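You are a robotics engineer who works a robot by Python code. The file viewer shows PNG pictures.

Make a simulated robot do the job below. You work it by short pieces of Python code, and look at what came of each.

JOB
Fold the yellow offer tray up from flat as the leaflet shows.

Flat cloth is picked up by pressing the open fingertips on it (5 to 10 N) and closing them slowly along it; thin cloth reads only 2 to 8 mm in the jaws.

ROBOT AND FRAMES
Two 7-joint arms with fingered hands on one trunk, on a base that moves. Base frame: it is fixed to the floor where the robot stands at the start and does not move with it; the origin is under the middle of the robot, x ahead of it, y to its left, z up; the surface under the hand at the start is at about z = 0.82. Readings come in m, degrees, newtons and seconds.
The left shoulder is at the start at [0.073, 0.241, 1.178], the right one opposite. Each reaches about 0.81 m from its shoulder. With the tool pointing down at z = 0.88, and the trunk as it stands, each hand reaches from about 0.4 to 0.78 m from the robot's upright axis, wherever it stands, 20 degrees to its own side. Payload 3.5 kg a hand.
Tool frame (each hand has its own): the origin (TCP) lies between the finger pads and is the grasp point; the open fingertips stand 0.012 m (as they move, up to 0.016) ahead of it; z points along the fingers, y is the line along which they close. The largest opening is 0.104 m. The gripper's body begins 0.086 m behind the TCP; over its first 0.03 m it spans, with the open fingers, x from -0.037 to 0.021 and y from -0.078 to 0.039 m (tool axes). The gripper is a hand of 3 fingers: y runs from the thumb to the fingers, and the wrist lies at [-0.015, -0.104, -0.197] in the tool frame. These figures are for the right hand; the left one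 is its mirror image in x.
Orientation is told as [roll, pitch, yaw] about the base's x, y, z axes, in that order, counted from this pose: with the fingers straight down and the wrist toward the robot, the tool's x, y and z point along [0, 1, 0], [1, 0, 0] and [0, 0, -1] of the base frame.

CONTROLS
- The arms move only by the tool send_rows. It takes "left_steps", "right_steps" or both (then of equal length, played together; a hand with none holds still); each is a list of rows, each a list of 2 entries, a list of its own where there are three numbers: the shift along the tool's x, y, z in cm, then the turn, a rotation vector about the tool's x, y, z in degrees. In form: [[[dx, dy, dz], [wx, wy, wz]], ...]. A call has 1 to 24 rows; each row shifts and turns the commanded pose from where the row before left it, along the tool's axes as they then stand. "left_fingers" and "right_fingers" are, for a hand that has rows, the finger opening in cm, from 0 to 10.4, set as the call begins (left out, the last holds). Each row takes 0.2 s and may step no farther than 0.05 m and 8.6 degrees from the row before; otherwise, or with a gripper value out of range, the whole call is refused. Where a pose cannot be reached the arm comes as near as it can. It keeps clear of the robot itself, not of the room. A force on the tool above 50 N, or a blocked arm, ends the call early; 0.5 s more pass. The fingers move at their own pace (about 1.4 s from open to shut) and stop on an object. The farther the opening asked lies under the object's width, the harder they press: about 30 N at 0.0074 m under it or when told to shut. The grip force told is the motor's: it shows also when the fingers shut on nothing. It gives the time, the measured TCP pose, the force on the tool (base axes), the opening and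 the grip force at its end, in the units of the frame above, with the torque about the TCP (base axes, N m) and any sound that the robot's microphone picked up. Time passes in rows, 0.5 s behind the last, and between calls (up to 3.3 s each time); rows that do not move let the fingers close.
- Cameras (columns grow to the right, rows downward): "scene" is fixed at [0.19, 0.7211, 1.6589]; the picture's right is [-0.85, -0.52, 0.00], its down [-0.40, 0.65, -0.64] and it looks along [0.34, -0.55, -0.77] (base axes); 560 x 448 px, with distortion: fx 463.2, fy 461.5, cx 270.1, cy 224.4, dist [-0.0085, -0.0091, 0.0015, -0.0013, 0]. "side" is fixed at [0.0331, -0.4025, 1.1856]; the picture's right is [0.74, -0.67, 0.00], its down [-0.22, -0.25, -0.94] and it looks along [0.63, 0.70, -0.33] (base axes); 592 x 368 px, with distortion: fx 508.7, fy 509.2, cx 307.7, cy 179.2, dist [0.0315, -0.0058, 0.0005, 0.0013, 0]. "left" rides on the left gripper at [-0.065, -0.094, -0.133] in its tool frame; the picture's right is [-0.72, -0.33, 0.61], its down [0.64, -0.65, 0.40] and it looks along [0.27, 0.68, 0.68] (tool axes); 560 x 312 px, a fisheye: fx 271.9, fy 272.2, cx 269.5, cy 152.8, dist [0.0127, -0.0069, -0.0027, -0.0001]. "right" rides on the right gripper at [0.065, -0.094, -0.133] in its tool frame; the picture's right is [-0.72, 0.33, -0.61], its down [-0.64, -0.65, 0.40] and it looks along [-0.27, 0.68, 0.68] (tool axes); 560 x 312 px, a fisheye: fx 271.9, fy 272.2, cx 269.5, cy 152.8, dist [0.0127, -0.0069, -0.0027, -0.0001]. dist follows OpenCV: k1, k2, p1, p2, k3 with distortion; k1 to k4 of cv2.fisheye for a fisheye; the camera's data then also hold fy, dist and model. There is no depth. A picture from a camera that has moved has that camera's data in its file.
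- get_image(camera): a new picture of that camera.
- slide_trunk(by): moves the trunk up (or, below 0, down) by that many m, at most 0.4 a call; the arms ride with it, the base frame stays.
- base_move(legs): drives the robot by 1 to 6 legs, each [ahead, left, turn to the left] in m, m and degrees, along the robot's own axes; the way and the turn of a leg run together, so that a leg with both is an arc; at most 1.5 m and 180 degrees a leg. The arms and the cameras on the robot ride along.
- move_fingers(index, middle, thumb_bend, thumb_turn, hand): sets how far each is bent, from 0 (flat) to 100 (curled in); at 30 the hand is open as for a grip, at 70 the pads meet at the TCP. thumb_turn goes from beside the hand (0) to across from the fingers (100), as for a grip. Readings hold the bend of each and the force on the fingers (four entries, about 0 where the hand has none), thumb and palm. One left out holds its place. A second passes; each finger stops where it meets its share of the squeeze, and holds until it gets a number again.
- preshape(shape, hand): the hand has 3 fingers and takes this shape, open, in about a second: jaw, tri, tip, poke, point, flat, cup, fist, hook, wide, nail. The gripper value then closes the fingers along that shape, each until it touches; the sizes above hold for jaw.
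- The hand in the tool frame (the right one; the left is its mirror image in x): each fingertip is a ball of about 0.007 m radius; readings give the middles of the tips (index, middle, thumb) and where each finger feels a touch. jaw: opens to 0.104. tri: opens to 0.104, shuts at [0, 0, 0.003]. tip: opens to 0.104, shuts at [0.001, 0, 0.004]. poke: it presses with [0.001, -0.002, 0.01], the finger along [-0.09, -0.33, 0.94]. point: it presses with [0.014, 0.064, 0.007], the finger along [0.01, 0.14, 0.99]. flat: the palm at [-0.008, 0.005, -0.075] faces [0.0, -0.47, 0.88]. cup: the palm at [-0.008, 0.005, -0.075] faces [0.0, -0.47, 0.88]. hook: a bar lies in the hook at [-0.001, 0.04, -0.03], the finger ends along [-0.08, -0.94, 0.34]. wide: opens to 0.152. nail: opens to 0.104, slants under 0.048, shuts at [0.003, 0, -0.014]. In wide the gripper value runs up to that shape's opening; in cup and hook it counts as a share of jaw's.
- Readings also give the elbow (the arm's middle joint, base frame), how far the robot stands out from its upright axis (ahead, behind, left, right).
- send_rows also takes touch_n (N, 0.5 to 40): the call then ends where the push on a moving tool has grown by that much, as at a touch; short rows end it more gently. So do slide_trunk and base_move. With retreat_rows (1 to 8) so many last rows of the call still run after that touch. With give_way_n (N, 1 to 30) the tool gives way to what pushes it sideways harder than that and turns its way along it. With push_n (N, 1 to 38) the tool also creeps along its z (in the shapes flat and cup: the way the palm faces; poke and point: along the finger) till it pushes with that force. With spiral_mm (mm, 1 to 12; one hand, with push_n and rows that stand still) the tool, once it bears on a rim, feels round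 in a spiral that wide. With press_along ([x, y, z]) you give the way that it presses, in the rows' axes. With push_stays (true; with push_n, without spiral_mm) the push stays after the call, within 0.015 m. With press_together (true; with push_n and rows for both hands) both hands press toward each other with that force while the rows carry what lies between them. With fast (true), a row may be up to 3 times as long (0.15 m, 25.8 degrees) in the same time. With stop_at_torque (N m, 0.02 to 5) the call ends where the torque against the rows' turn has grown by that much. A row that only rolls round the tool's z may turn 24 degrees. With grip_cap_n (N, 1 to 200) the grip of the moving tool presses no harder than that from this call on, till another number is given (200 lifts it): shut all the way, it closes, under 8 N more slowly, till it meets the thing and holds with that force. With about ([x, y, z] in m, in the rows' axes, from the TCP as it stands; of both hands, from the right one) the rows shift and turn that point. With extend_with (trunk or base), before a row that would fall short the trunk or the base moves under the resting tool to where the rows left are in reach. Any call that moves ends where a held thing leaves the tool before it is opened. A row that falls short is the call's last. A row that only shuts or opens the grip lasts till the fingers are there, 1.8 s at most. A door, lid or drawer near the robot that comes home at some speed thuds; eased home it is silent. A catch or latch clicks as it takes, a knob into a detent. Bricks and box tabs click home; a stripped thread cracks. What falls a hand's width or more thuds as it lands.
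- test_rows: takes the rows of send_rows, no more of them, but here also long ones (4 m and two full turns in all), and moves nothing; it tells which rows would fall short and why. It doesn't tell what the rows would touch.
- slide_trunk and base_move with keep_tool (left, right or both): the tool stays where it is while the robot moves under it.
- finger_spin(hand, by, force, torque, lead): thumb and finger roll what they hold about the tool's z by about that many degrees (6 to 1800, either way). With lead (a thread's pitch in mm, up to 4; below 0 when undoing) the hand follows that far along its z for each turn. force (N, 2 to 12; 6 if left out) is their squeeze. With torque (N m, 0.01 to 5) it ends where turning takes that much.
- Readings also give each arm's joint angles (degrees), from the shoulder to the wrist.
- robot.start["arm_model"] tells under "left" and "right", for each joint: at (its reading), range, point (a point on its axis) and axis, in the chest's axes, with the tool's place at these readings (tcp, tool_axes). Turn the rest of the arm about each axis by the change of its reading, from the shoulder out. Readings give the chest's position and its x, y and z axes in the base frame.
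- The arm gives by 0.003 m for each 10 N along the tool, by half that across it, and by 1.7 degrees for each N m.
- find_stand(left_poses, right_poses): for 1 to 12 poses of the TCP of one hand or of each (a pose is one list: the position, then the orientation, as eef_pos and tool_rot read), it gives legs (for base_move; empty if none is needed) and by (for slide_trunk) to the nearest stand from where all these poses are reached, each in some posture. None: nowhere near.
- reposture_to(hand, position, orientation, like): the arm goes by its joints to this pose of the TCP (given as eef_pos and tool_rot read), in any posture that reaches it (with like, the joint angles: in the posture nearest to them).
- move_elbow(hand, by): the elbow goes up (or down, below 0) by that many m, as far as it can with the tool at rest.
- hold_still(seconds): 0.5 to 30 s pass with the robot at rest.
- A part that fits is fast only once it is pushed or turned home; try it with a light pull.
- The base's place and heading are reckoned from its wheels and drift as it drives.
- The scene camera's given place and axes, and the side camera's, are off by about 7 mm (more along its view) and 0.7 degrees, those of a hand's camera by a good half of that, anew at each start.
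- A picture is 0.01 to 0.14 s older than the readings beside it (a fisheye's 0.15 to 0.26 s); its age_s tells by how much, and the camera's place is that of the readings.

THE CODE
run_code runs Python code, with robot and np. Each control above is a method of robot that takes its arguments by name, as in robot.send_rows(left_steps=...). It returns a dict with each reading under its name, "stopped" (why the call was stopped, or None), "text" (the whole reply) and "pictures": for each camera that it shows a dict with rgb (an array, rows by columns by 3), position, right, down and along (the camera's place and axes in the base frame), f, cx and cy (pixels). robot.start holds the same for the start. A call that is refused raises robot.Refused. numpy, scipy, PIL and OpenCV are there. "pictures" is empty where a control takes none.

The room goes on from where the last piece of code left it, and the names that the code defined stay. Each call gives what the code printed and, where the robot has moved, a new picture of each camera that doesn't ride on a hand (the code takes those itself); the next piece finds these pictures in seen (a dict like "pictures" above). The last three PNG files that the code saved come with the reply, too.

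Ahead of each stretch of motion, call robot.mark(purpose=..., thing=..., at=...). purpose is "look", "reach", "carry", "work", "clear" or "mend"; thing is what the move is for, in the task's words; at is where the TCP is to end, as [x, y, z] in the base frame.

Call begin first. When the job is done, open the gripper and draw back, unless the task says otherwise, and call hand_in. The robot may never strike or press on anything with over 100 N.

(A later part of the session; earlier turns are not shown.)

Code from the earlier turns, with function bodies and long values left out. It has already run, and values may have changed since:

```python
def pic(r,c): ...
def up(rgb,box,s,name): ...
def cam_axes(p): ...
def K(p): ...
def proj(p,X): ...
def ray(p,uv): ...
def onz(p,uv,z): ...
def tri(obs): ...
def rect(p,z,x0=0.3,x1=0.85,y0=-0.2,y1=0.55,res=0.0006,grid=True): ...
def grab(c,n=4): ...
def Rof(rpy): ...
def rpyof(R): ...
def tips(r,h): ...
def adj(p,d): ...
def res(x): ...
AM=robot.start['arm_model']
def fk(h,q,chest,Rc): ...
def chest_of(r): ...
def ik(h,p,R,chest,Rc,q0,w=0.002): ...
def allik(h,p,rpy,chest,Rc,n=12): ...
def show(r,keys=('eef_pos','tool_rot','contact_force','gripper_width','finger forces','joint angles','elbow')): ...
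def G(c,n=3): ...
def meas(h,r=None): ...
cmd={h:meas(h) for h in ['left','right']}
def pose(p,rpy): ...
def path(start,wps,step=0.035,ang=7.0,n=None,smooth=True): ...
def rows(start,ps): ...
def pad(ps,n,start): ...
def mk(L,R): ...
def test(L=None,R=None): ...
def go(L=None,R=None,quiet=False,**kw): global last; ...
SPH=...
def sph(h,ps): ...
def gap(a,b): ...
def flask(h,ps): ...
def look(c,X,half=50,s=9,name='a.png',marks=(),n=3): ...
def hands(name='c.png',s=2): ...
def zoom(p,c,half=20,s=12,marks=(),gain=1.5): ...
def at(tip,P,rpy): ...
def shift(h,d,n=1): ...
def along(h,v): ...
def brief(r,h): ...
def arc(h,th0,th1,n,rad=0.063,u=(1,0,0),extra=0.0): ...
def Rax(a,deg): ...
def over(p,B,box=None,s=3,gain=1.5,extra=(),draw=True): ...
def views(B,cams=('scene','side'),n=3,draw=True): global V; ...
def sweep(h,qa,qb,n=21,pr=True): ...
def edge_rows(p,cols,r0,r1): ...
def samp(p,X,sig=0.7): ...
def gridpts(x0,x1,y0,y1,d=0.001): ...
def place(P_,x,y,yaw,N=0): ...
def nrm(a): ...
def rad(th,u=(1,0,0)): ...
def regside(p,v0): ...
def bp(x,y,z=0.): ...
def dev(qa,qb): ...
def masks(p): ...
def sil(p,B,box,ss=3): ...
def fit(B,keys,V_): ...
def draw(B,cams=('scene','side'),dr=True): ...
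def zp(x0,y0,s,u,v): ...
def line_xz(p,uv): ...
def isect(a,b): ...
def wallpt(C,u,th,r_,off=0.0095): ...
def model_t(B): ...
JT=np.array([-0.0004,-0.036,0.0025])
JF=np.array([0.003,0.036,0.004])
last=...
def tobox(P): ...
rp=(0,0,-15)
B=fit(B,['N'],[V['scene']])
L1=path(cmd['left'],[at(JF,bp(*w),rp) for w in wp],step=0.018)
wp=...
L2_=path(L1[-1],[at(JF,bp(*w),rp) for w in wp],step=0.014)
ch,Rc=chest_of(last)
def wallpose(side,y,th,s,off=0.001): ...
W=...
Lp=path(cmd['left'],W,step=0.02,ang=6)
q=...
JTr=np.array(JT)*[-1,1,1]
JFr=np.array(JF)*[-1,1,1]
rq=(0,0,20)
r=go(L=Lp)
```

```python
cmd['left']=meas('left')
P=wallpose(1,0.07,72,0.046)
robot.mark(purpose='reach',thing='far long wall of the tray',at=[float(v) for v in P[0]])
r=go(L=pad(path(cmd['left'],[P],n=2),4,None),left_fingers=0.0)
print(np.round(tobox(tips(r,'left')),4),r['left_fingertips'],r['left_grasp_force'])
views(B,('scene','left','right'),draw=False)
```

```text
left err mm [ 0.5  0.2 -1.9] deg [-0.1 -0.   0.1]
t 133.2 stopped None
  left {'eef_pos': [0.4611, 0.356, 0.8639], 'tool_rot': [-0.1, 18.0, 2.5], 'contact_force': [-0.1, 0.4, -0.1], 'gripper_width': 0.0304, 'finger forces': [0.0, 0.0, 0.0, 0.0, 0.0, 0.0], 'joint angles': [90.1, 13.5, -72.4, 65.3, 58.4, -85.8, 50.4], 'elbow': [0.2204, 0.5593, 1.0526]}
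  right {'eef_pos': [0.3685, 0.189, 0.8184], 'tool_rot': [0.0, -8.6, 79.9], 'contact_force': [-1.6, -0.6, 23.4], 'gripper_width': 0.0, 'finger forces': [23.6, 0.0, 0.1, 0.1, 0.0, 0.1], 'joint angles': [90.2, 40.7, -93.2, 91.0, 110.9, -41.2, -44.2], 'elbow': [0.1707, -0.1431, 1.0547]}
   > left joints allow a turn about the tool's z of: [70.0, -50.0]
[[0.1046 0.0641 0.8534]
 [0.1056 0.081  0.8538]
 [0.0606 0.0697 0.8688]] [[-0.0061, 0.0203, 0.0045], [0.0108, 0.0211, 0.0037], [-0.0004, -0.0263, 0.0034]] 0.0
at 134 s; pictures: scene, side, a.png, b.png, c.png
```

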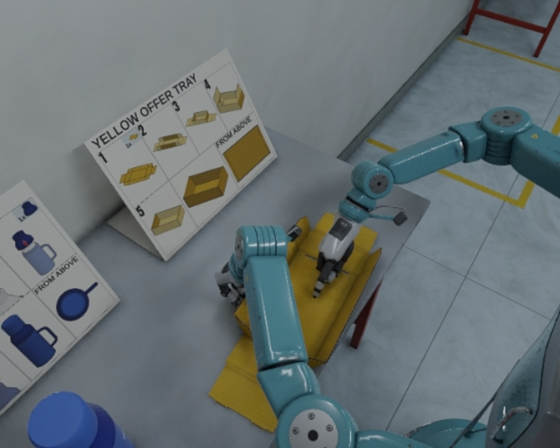

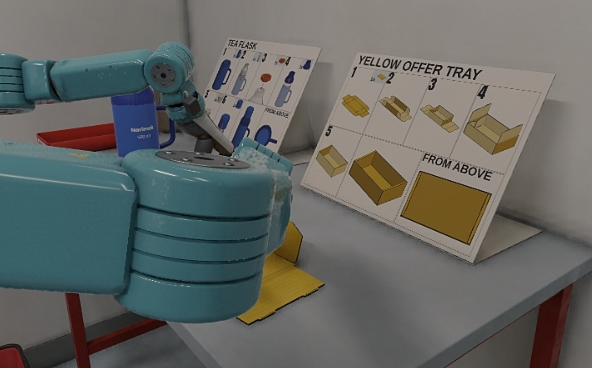

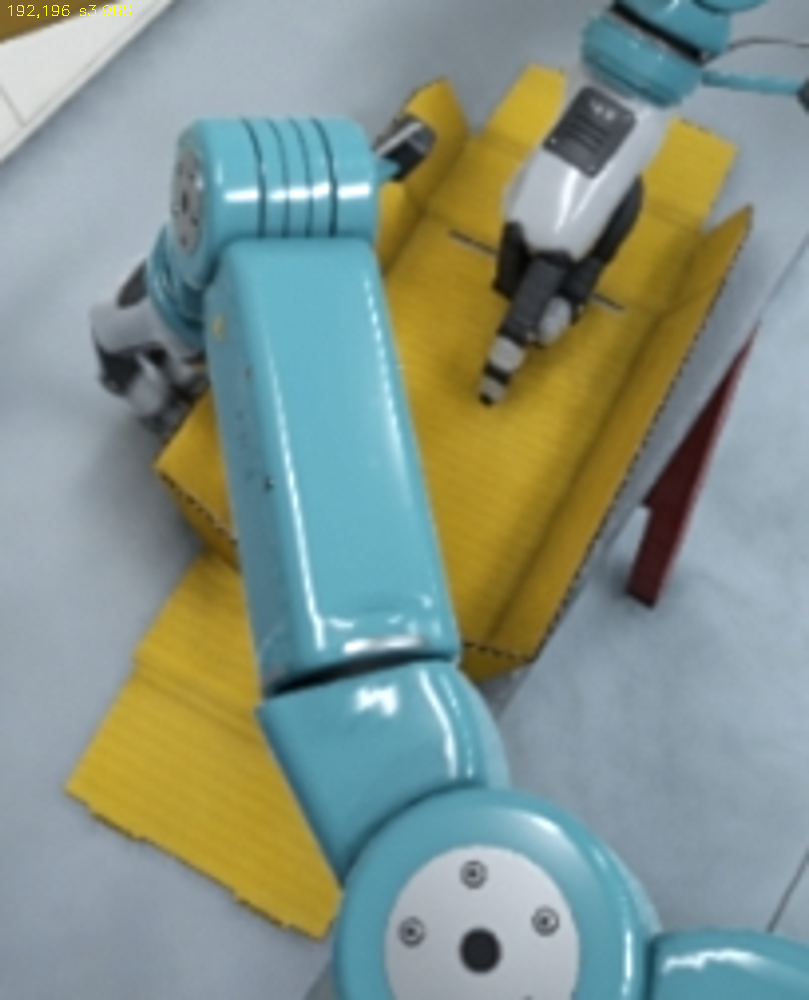

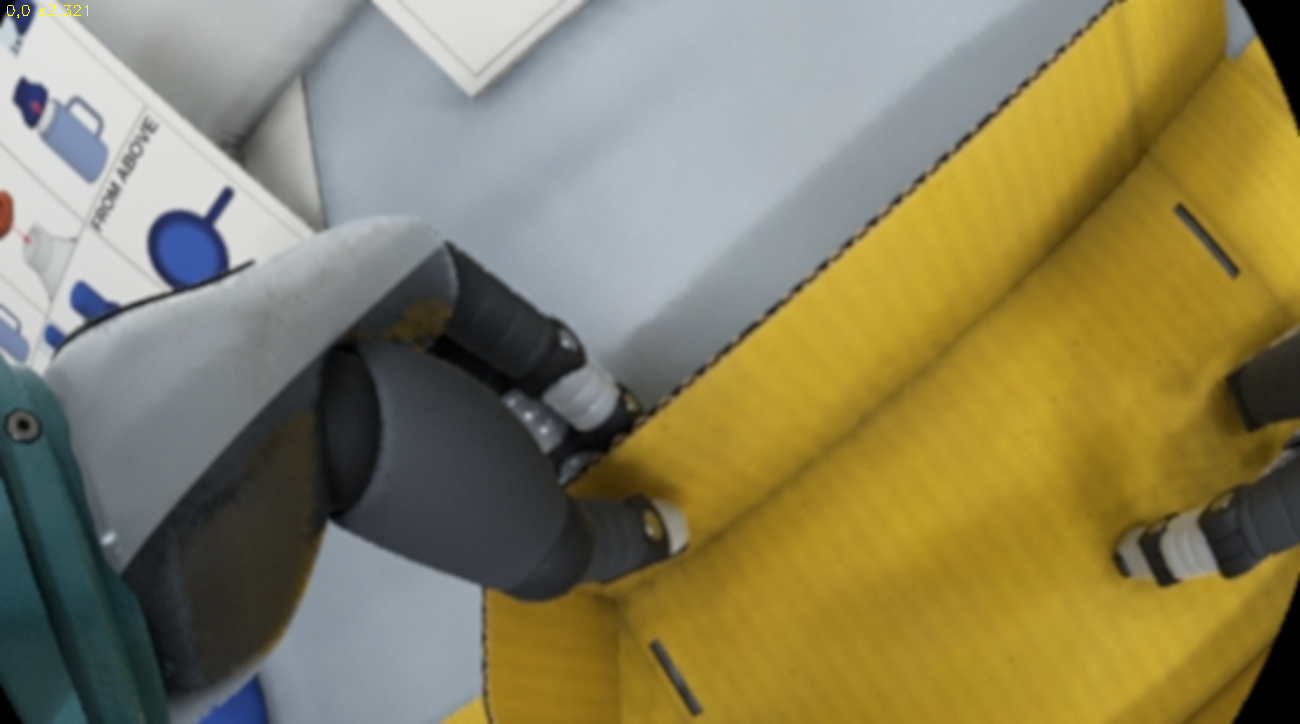

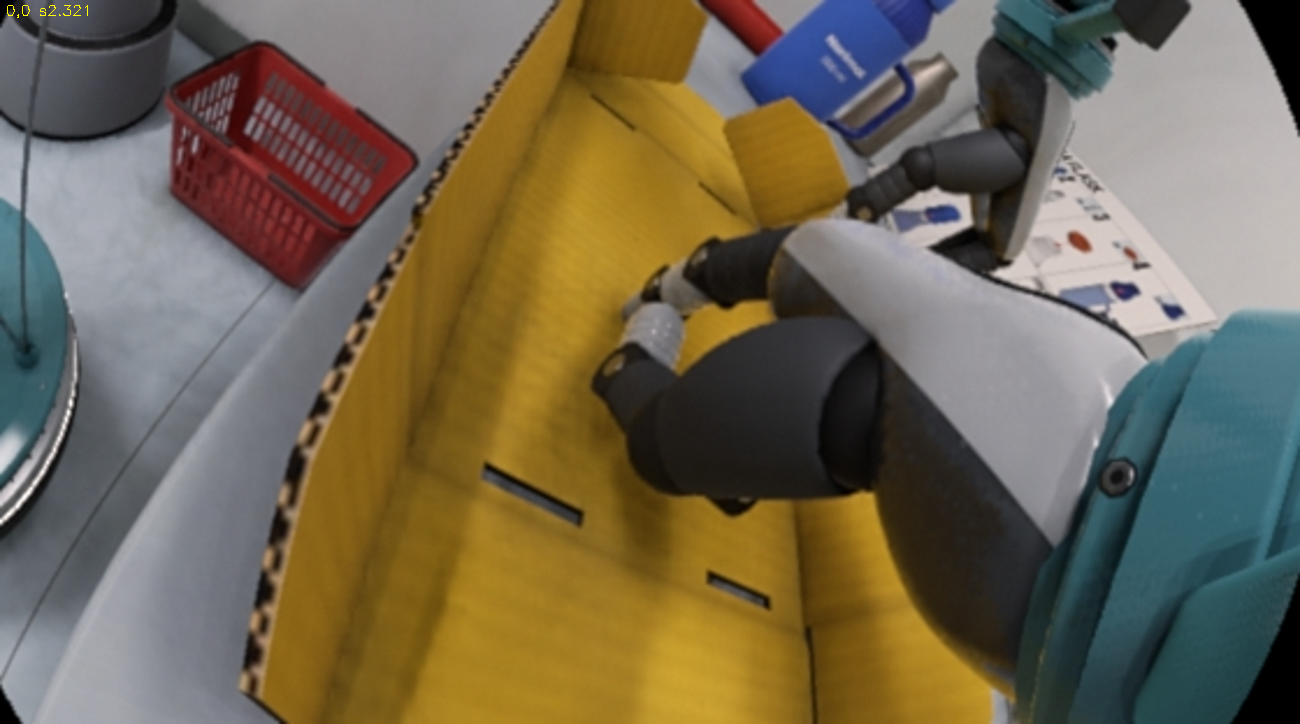

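```python
r=go(L=[cmd['left']],left_fingers=0.0)
print(np.round(tobox(tips(r,'left')),4),r['left_fingertips'],r['left_grasp_force'],r.get('left_touch'))
B.update(F=72)
views(B,('scene','left','right'),draw=True)
```

```text
left err mm [ 0.6  0.2 -2.4] deg [-0.1 -0.1  0.4]
t 134.9 stopped None
  left {'eef_pos': [0.4612, 0.356, 0.8634], 'tool_rot': [-0.1, 17.9, 2.8], 'contact_force': [0.1, 1.3, -0.3], 'gripper_width': 0.0001, 'finger forces': [18.3, 10.7, 0.0, 0.0, 28.1, 0.0], 'joint angles': [90.1, 13.6, -72.5, 65.3, 58.3, -85.8, 50.4], 'elbow': [0.2204, 0.5593, 1.0526]}
  right {'eef_pos': [0.3685, 0.1888, 0.8183], 'tool_rot': [0.0, -8.6, 80.0], 'contact_force': [-1.5, -2.7, 23.5], 'gripper_width': 0.0, 'finger forces': [23.8, 0.0, 0.1, 0.0, 0.0, 0.1], 'joint angles': [90.1, 40.7, -93.2, 91.0, 110.9, -41.2, -44.2], 'elbow': [0.1707, -0.1431, 1.0547]}
   > left joints allow a turn about the tool's z of: [70.0, -50.0]
[[0.0901 0.0646 0.8579]
 [0.0915 0.0777 0.8582]
 [0.08   0.07   0.8627]] [[-0.0056, 0.0048, 0.0042], [0.0075, 0.0062, 0.0035], [-0.0001, -0.0062, 0.0027]] 30.3 [[-0.0053, 0.0008, 0.0036], [0.0086, 0.0002, 0.0031], [-0.0001, -0.0022, 0.0034]]
at 135 s; pictures: scene, side, a.png, b.png, c.png
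```

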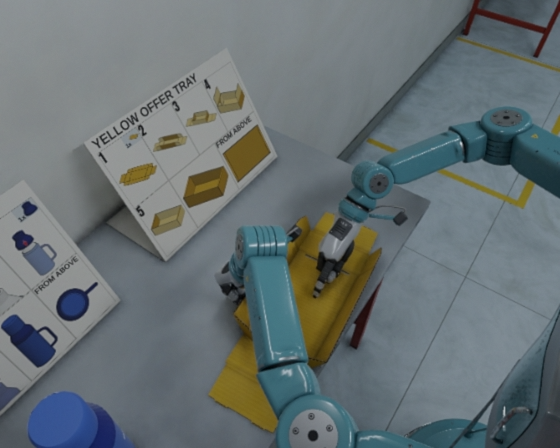

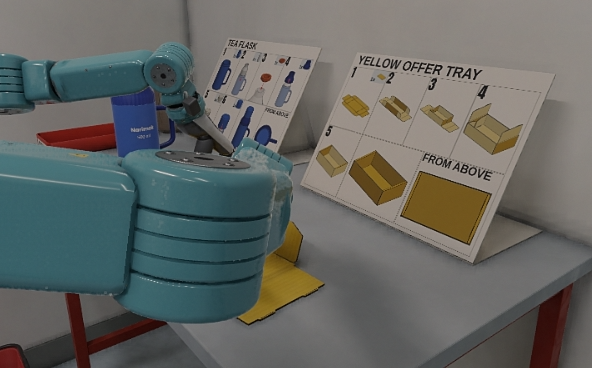

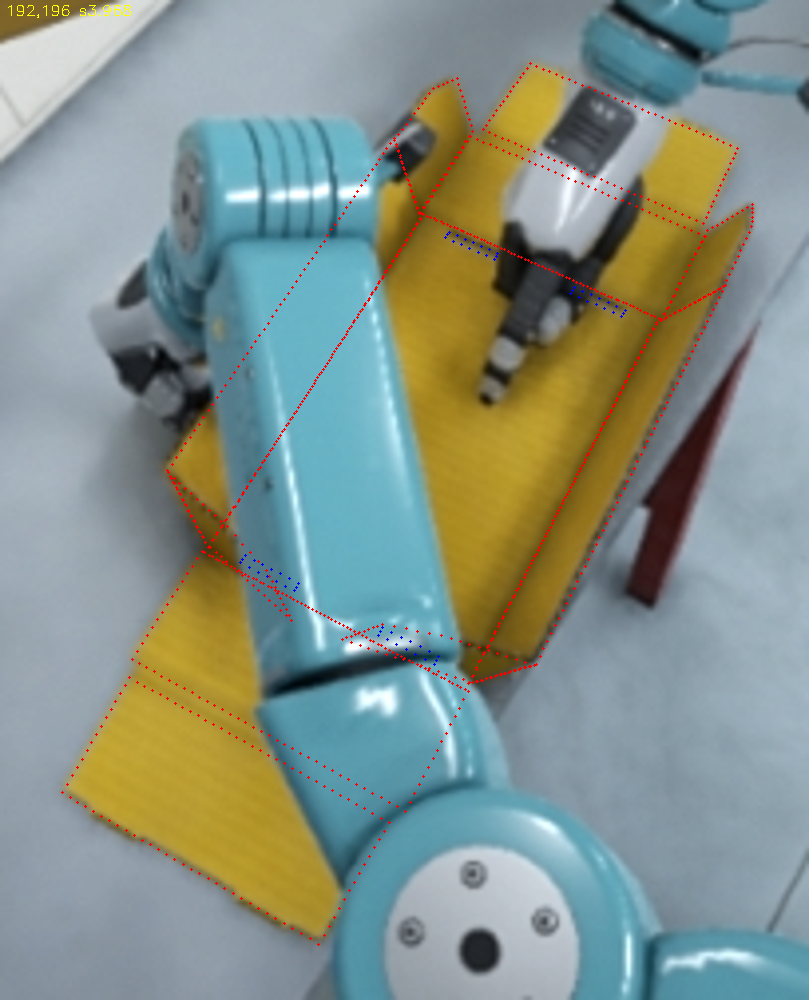

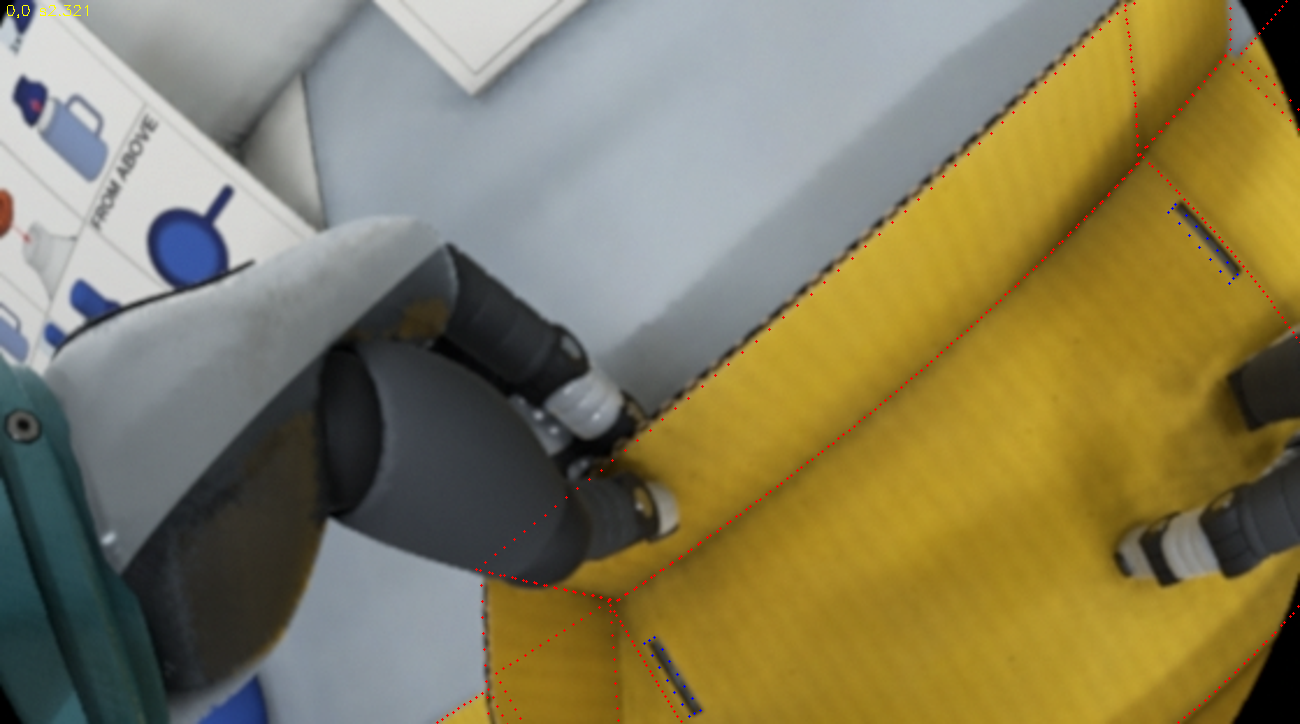

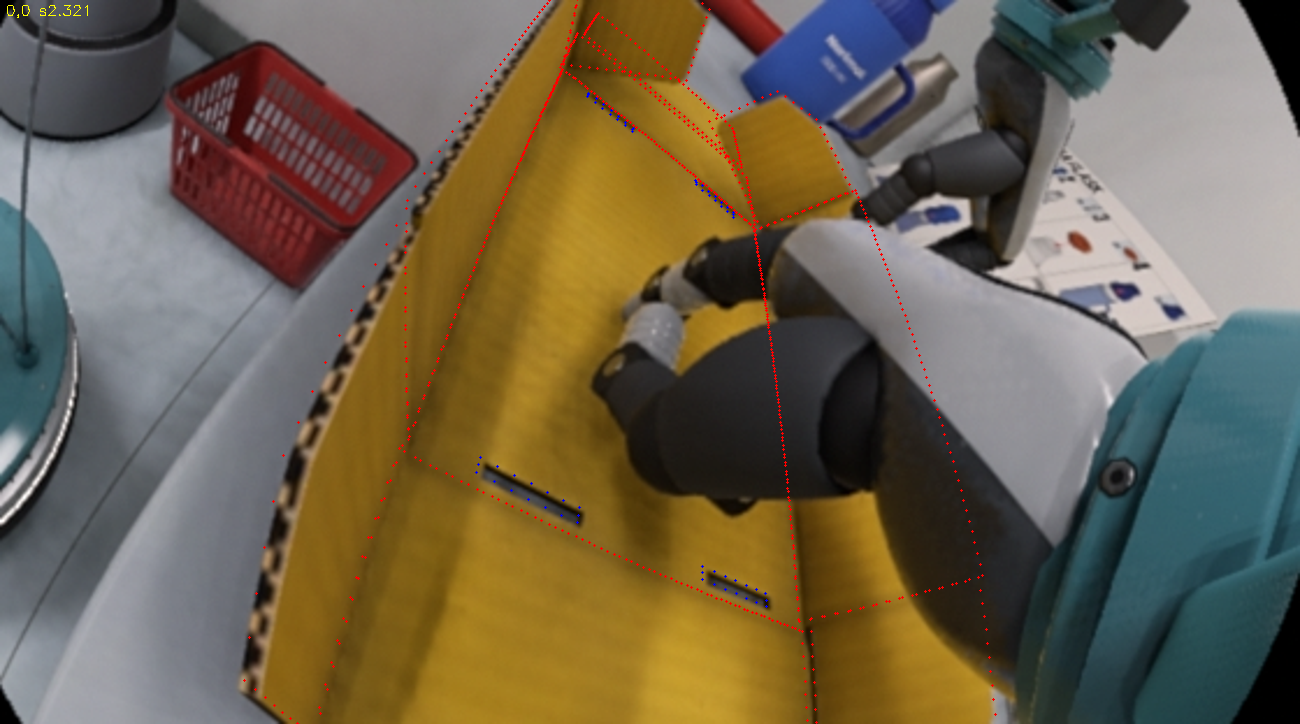

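```python
robot.mark(purpose='work',thing='far long wall of the tray (hold it down)',at=[float(v) for v in cmd['left'][0]])
r=go(L=[cmd['left']]*4,push_n=9,push_stays=True,press_along=along('left',[0,0,-1]))
print(np.round(tobox(tips(r,'left')),4),r['left_fingertips'],r['left_grasp_force'],r.get('left_touch'),r['left_wrist_torque'])
cmd['right']=meas('right')
print(np.round(tobox(tips(r,'right')),4), np.round(tobox(cmd['right'][0]),4))
```

```text
t 135.9 stopped None
  left {'eef_pos': [0.4621, 0.3558, 0.863], 'tool_rot': [-0.4, 17.6, 2.6], 'contact_force': [4.0, 0.3, 9.3], 'gripper_width': 0.0001, 'finger forces': [19.1, 11.2, 0.0, 0.0, 30.5, 0.1], 'joint angles': [89.9, 13.5, -72.4, 65.1, 58.0, -85.3, 50.3], 'elbow': [0.2164, 0.5589, 1.0512]}
  right {'eef_pos': [0.3683, 0.1888, 0.8184], 'tool_rot': [-0.1, -8.6, 80.0], 'contact_force': [-2.7, -1.3, 23.7], 'gripper_width': 0.0, 'finger forces': [23.4, 0.0, 0.0, 0.0, 0.1, 0.1], 'joint angles': [90.1, 40.7, -93.2, 91.0, 110.9, -41.2, -44.2], 'elbow': [0.1733, -0.1434, 1.0515]}
   > left joints allow a turn about the tool's z of: [70.0, -50.0]
[[0.091  0.0643 0.8576]
 [0.091  0.078  0.8577]
 [0.0809 0.0698 0.8623]] [[-0.0056, 0.0048, 0.0042], [0.0081, 0.0048, 0.004], [-0.0001, -0.0062, 0.0027]] 29.8 [[-0.0061, 0.0015, 0.0046], [0.0074, 0.0008, 0.0031], [0.0, -0.0018, 0.0031]] [-0.02, 0.0, 0.01]
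[[-0.0127 -0.0295  0.8273]
 [-0.0076 -0.1096  0.8741]
 [-0.0249 -0.0628  0.8492]] [-0.0132 -0.0929  0.8184]
at 136 s; pictures: scene, side
```

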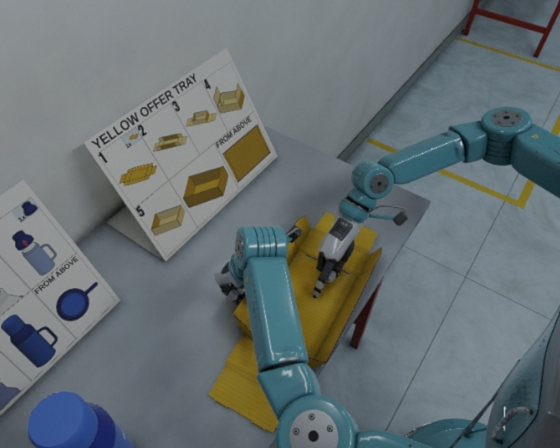

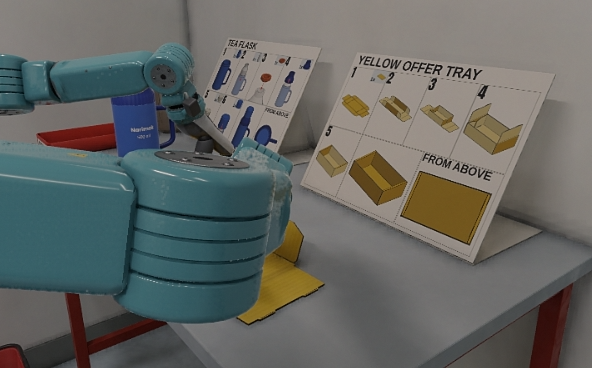

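```python
Pend=at(JTr,bp(-0.124,-0.160,0.903),rq)
p0=cmd['right']
W=[(p0[0]+[0,-0.004,0.045],Rof((0,-7,76))),pose(bp(-0.04,-0.125,0.905),(0,-3,50)),Pend]
Rp=path(cmd['right'],W,step=0.03,ang=7)
print(len(Rp),[gap(meas('left'),p)[0] for p in Rp[::2]])
test(R=Rp)
robot.mark(purpose='reach',thing='near right ear of the tray',at=[float(v) for v in Pend[0]])
r=go(R=Rp)
r=robot.preshape(shape='jaw',hand='right'); last=r; cmd['right']=meas('right'); show(r)
views(B,('scene','left','right'),draw=True)
```

```text
11 [np.float64(0.079), np.float64(0.068), np.float64(0.079), np.float64(0.096), np.float64(0.115), np.float64(0.136)]
every row is in reach
right fingertips at the last pose, as now bent (base frame): [[0.349, 0.163, 0.892], [0.292, 0.121, 0.952], [0.318, 0.158, 0.92]]
right err mm [  1.6  -0.1 -10.8] deg [-3.6  0.5 -0.3]
t 138.6 stopped None
  left {'eef_pos': [0.4638, 0.3554, 0.8598], 'tool_rot': [-0.3, 17.9, 2.5], 'contact_force': [2.5, 2.1, 9.4], 'gripper_width': 0.0001, 'finger forces': [19.5, 11.1, 0.0, 0.0, 32.4, 0.0], 'joint angles': [89.6, 13.4, -72.4, 64.8, 57.9, -85.0, 50.2], 'elbow': [0.2163, 0.5586, 1.0518]}
  right {'eef_pos': [0.296, 0.1289, 0.8947], 'tool_rot': [-3.2, 1.7, 19.7], 'contact_force': [-1.0, 0.5, 1.0], 'gripper_width': 0.0, 'finger forces': [0.1, 0.1, 0.0, 0.0, 0.1, 0.0], 'joint angles': [110.9, 49.4, -102.6, 133.4, 55.1, -71.0, 71.5], 'elbow': [0.1437, -0.1806, 1.1343]}
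   > right joints allow a turn about the tool's z of: [110.0, -220.0]
t 139.6 stopped None
  left {'eef_pos': [0.4626, 0.355, 0.859], 'tool_rot': [-0.3, 17.9, 2.5], 'contact_force': [2.9, 0.0, 7.7], 'gripper_width': 0.0001, 'finger forces': [19.2, 10.4, 0.1, 0.1, 31.8, 0.0], 'joint angles': [89.5, 13.4, -72.4, 64.8, 57.9, -85.0, 50.2], 'elbow': [0.2163, 0.5586, 1.0518]}
  right {'eef_pos': [0.2957, 0.1289, 0.895], 'tool_rot': [-3.3, 1.7, 19.9], 'contact_force': [-0.4, 0.2, -0.1], 'gripper_width': 0.0926, 'finger forces': [0.0, 0.1, 0.0, 0.0, 0.1, 0.0], 'joint angles': [111.0, 49.4, -102.6, 133.4, 55.2, -71.0, 71.4], 'elbow': [0.1429, -0.1822, 1.1341]}
at 140 s; pictures: scene, side, a.png, b.png, c.png
```

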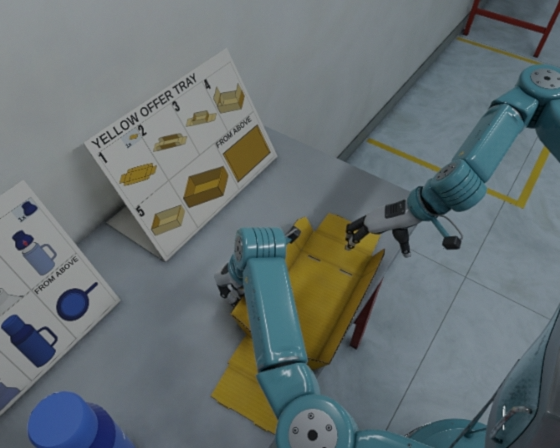

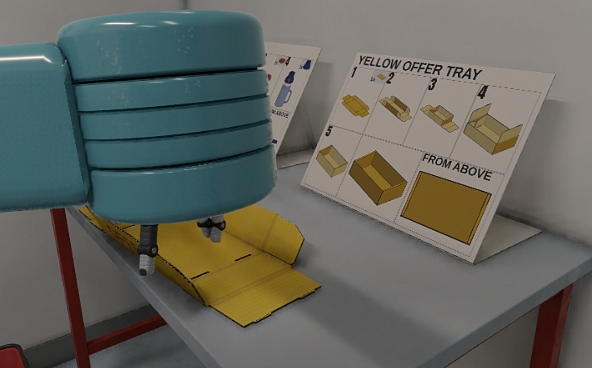

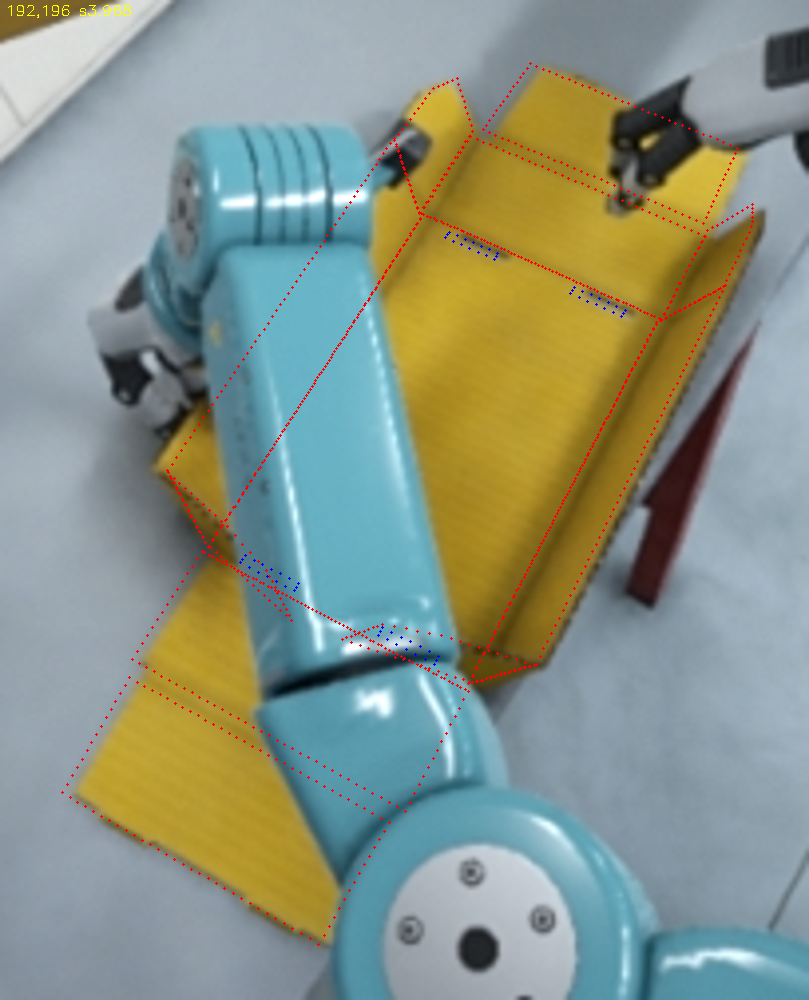

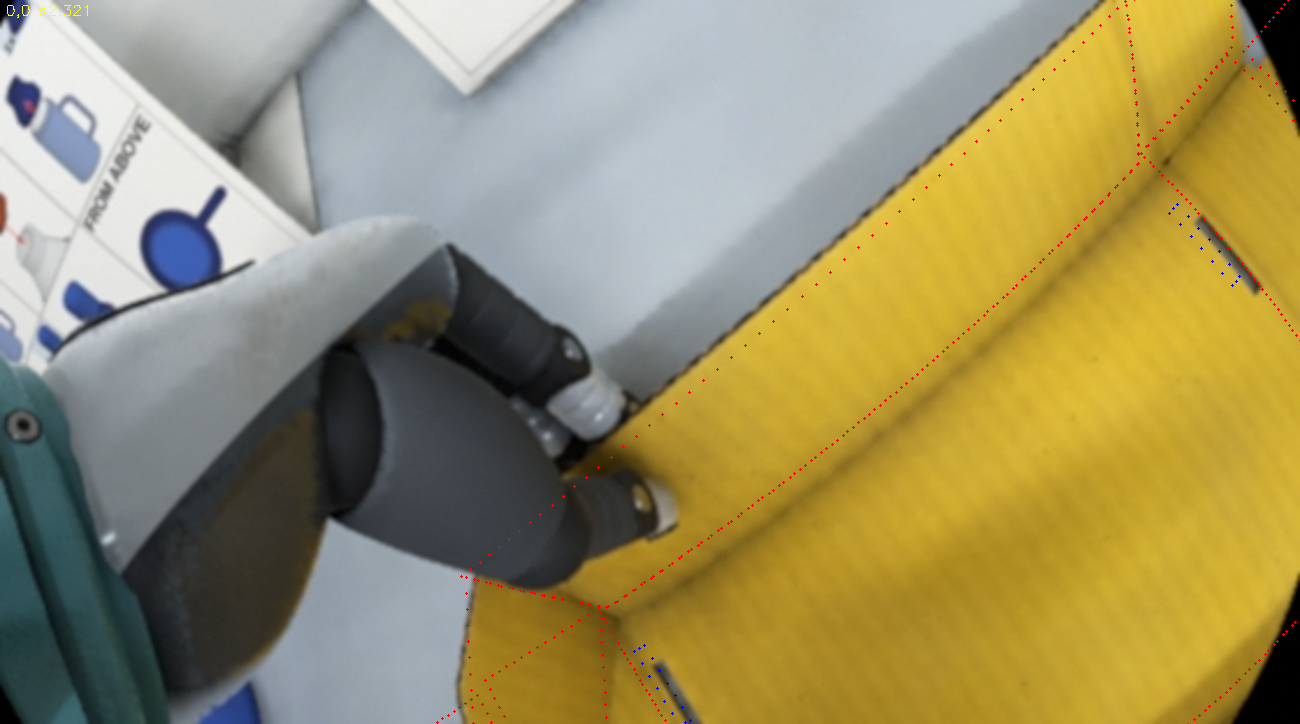

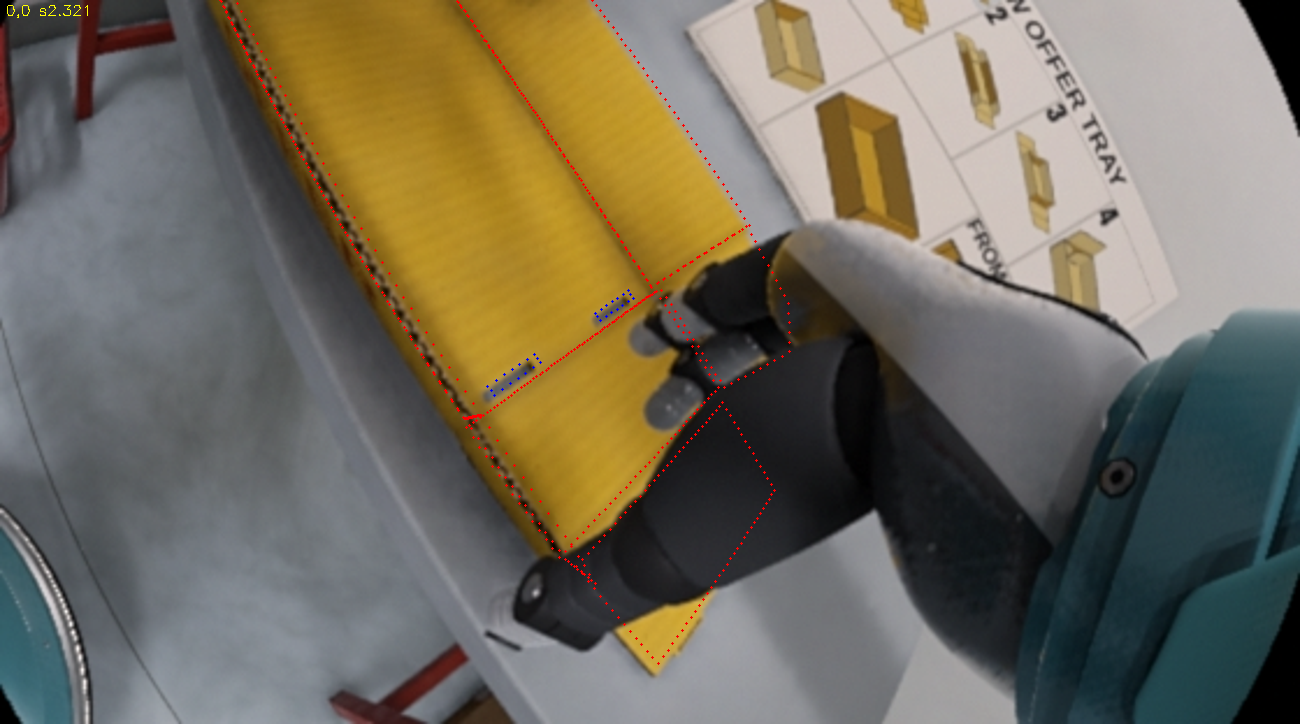

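```python
V={c:G(c) for c in ('scene','side','left','right')}
B.update(F=63,x=0.371)
B=fit(B,['x','y','yaw','N','F'],[V['scene'],V['side']])
draw(B,('scene','side','left'))
print(V['left'].keys())
```

```text
{'x': 0.3714, 'y': 0.2801, 'yaw': 2.1833, 'N': 65.5263, 'NR': 0, 'NL': 71, 'tip': 0, 'F': 60.4536, 'FL': 71} 5127
dict_keys(['position', 'right', 'down', 'along', 'f', 'cx', 'cy', 'fy', 'dist', 'model', 'age_s', 'rgb'])
at 140 s; pictures: a.png, b.png, c.png
```

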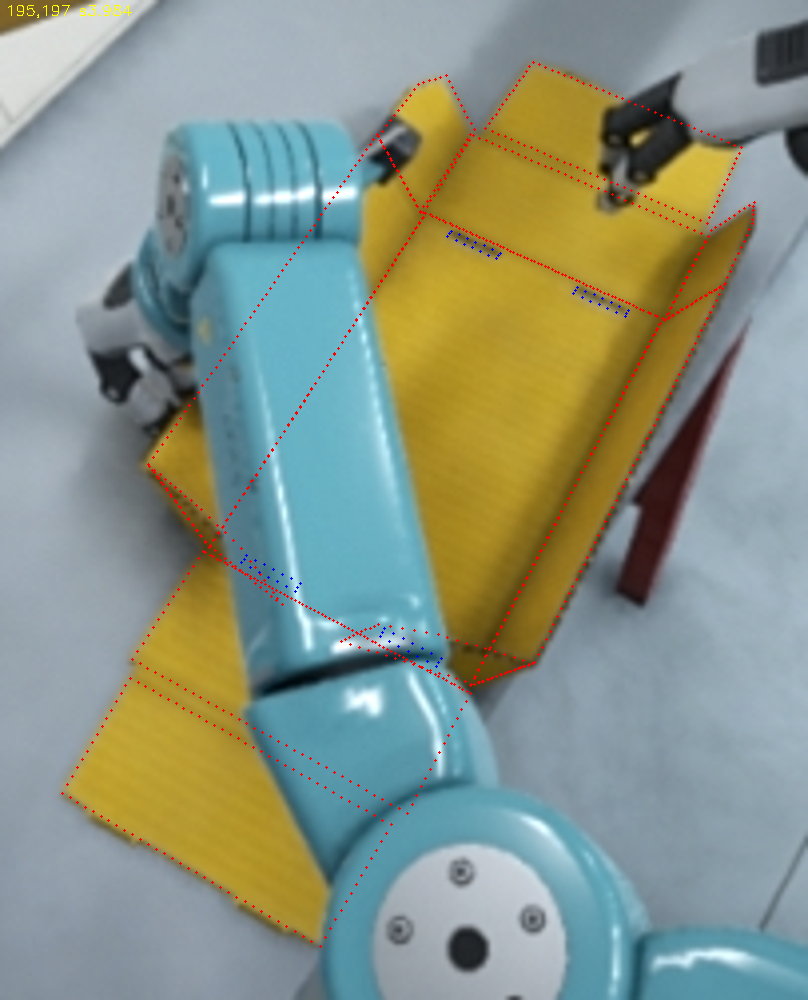

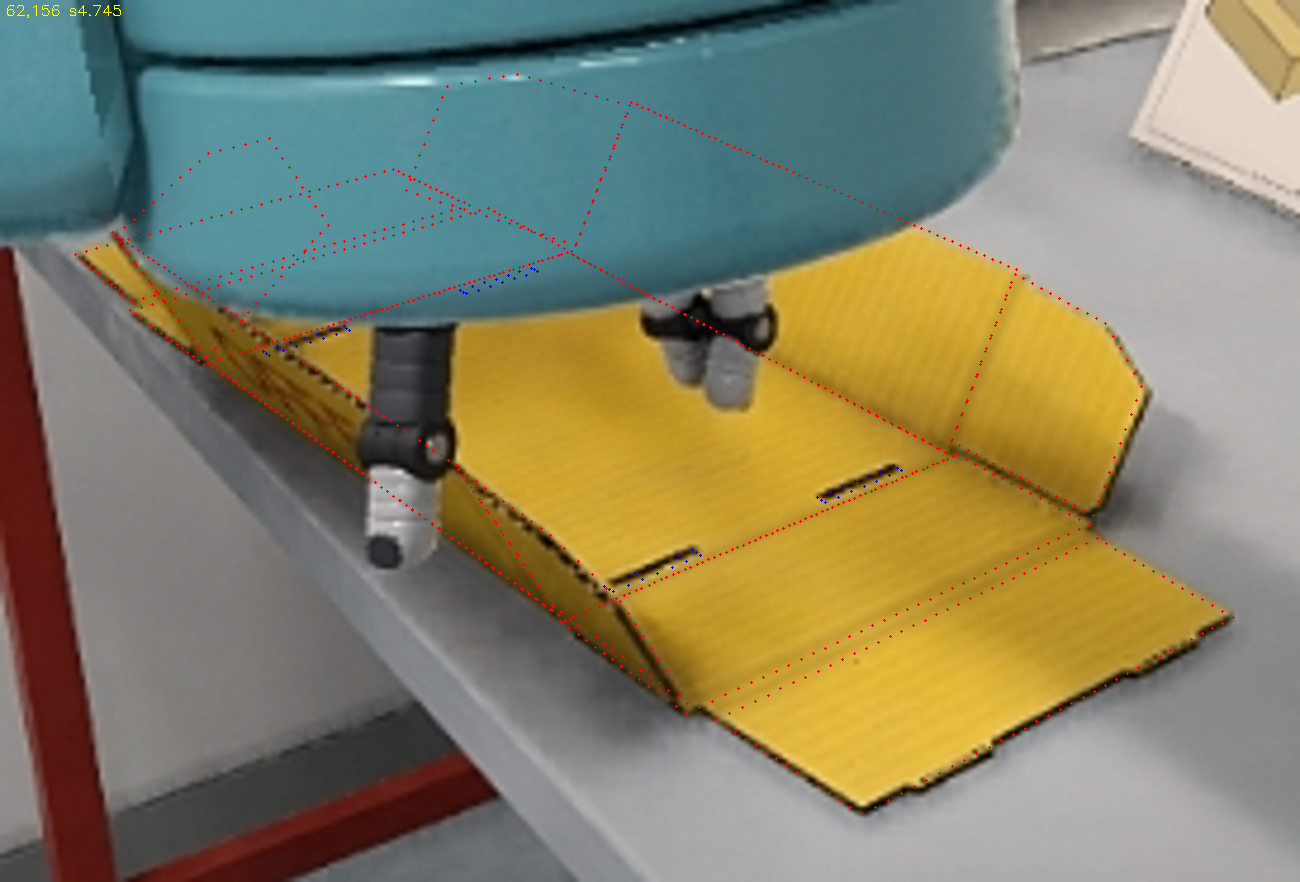

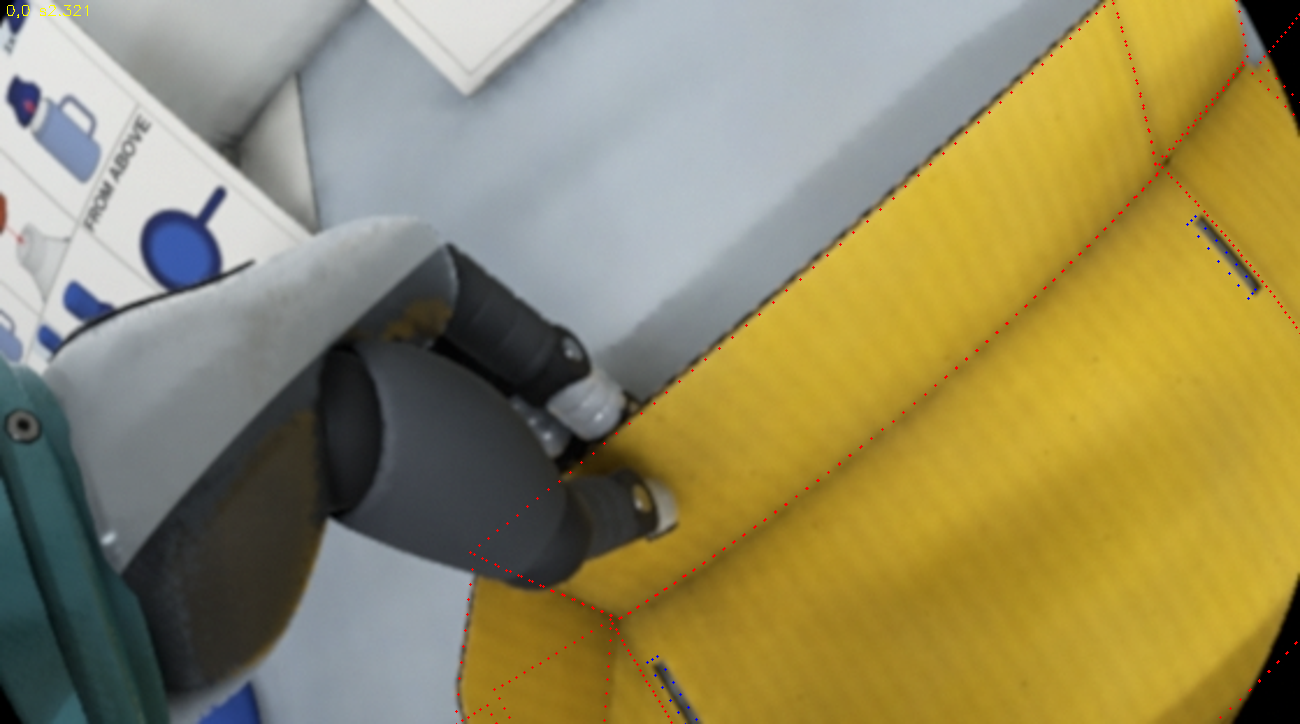

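```python
cmd['left']=meas('left')
def swing(h,side,th1,pitch1,n,tipz=0.0035):
    p,R=cmd[h]; T=p+R@[0,0,tipz]; tb=tobox(T); d=np.array([side*tb[0]-0.071,tb[2]-0.8214]); s=np.linalg.norm(d); th0=np.degrees(np.arctan2(d[1],d[0]))
    r0=np.array(rpyof(R)); out=[]
    for i in range(1,n+1):
        u=i/n; t=np.radians(th0+(th1-th0)*u)
        out.append(at([0,0,tipz],bp(side*(0.071+s*np.cos(t)),tb[1],0.8214+s*np.sin(t)),r0+np.array([-r0[0],pitch1-r0[1],0])*u))
    print('s',round(s,4),'th0',round(th0,1)); return out
Lp=swing('left',1,83,6,5)
robot.mark(purpose='mend',thing='far long wall of the tray (hold it upright)',at=[float(v) for v in Lp[-1][0]])
r=go(L=Lp,push_n=9,push_stays=True,press_along=along('left',[0,0,-1]))
print(np.round(tobox(tips(r,'left')),4))
V={c:G(c) for c in ('scene','side','left','right')}
B.update(F=84)
B=fit(B,['x','y','yaw','N','F'],[V['scene'],V['side']])
draw(B,('scene','side','left'))
```

```text
s 0.0407 th0 57.4
t 141.2 stopped None
  left {'eef_pos': [0.4471, 0.3535, 0.8617], 'tool_rot': [-0.1, 5.7, 2.6], 'contact_force': [4.3, -0.5, 12.7], 'gripper_width': 0.0001, 'finger forces': [20.9, 10.9, 0.1, 0.1, 32.6, 0.1], 'joint angles': [86.6, 20.9, -74.8, 85.8, 46.6, -83.9, 63.5], 'elbow': [0.2085, 0.595, 1.0387]}
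  right {'eef_pos': [0.2956, 0.1287, 0.8949], 'tool_rot': [-3.3, 1.7, 19.8], 'contact_force': [-0.7, -0.9, 0.4], 'gripper_width': 0.1014, 'finger forces': [0.0, 0.1, 0.0, 0.0, 0.0, 0.0], 'joint angles': [111.0, 49.4, -102.6, 133.4, 55.2, -70.9, 71.4], 'elbow': [0.1429, -0.1822, 1.1341]}
   > left joints allow a turn about the tool's z of: [100.0, -80.0]
[[0.0846 0.0643 0.8572]
 [0.0839 0.0822 0.8576]
 [0.0727 0.0702 0.8603]]
{'x': 0.3665, 'y': 0.2772, 'yaw': 3.8898, 'N': 65.6484, 'NR': 0, 'NL': 71, 'tip': 0, 'F': 70.6232, 'FL': 71} 5326
at 141 s; pictures: scene, side, a.png, b.png, c.png
```

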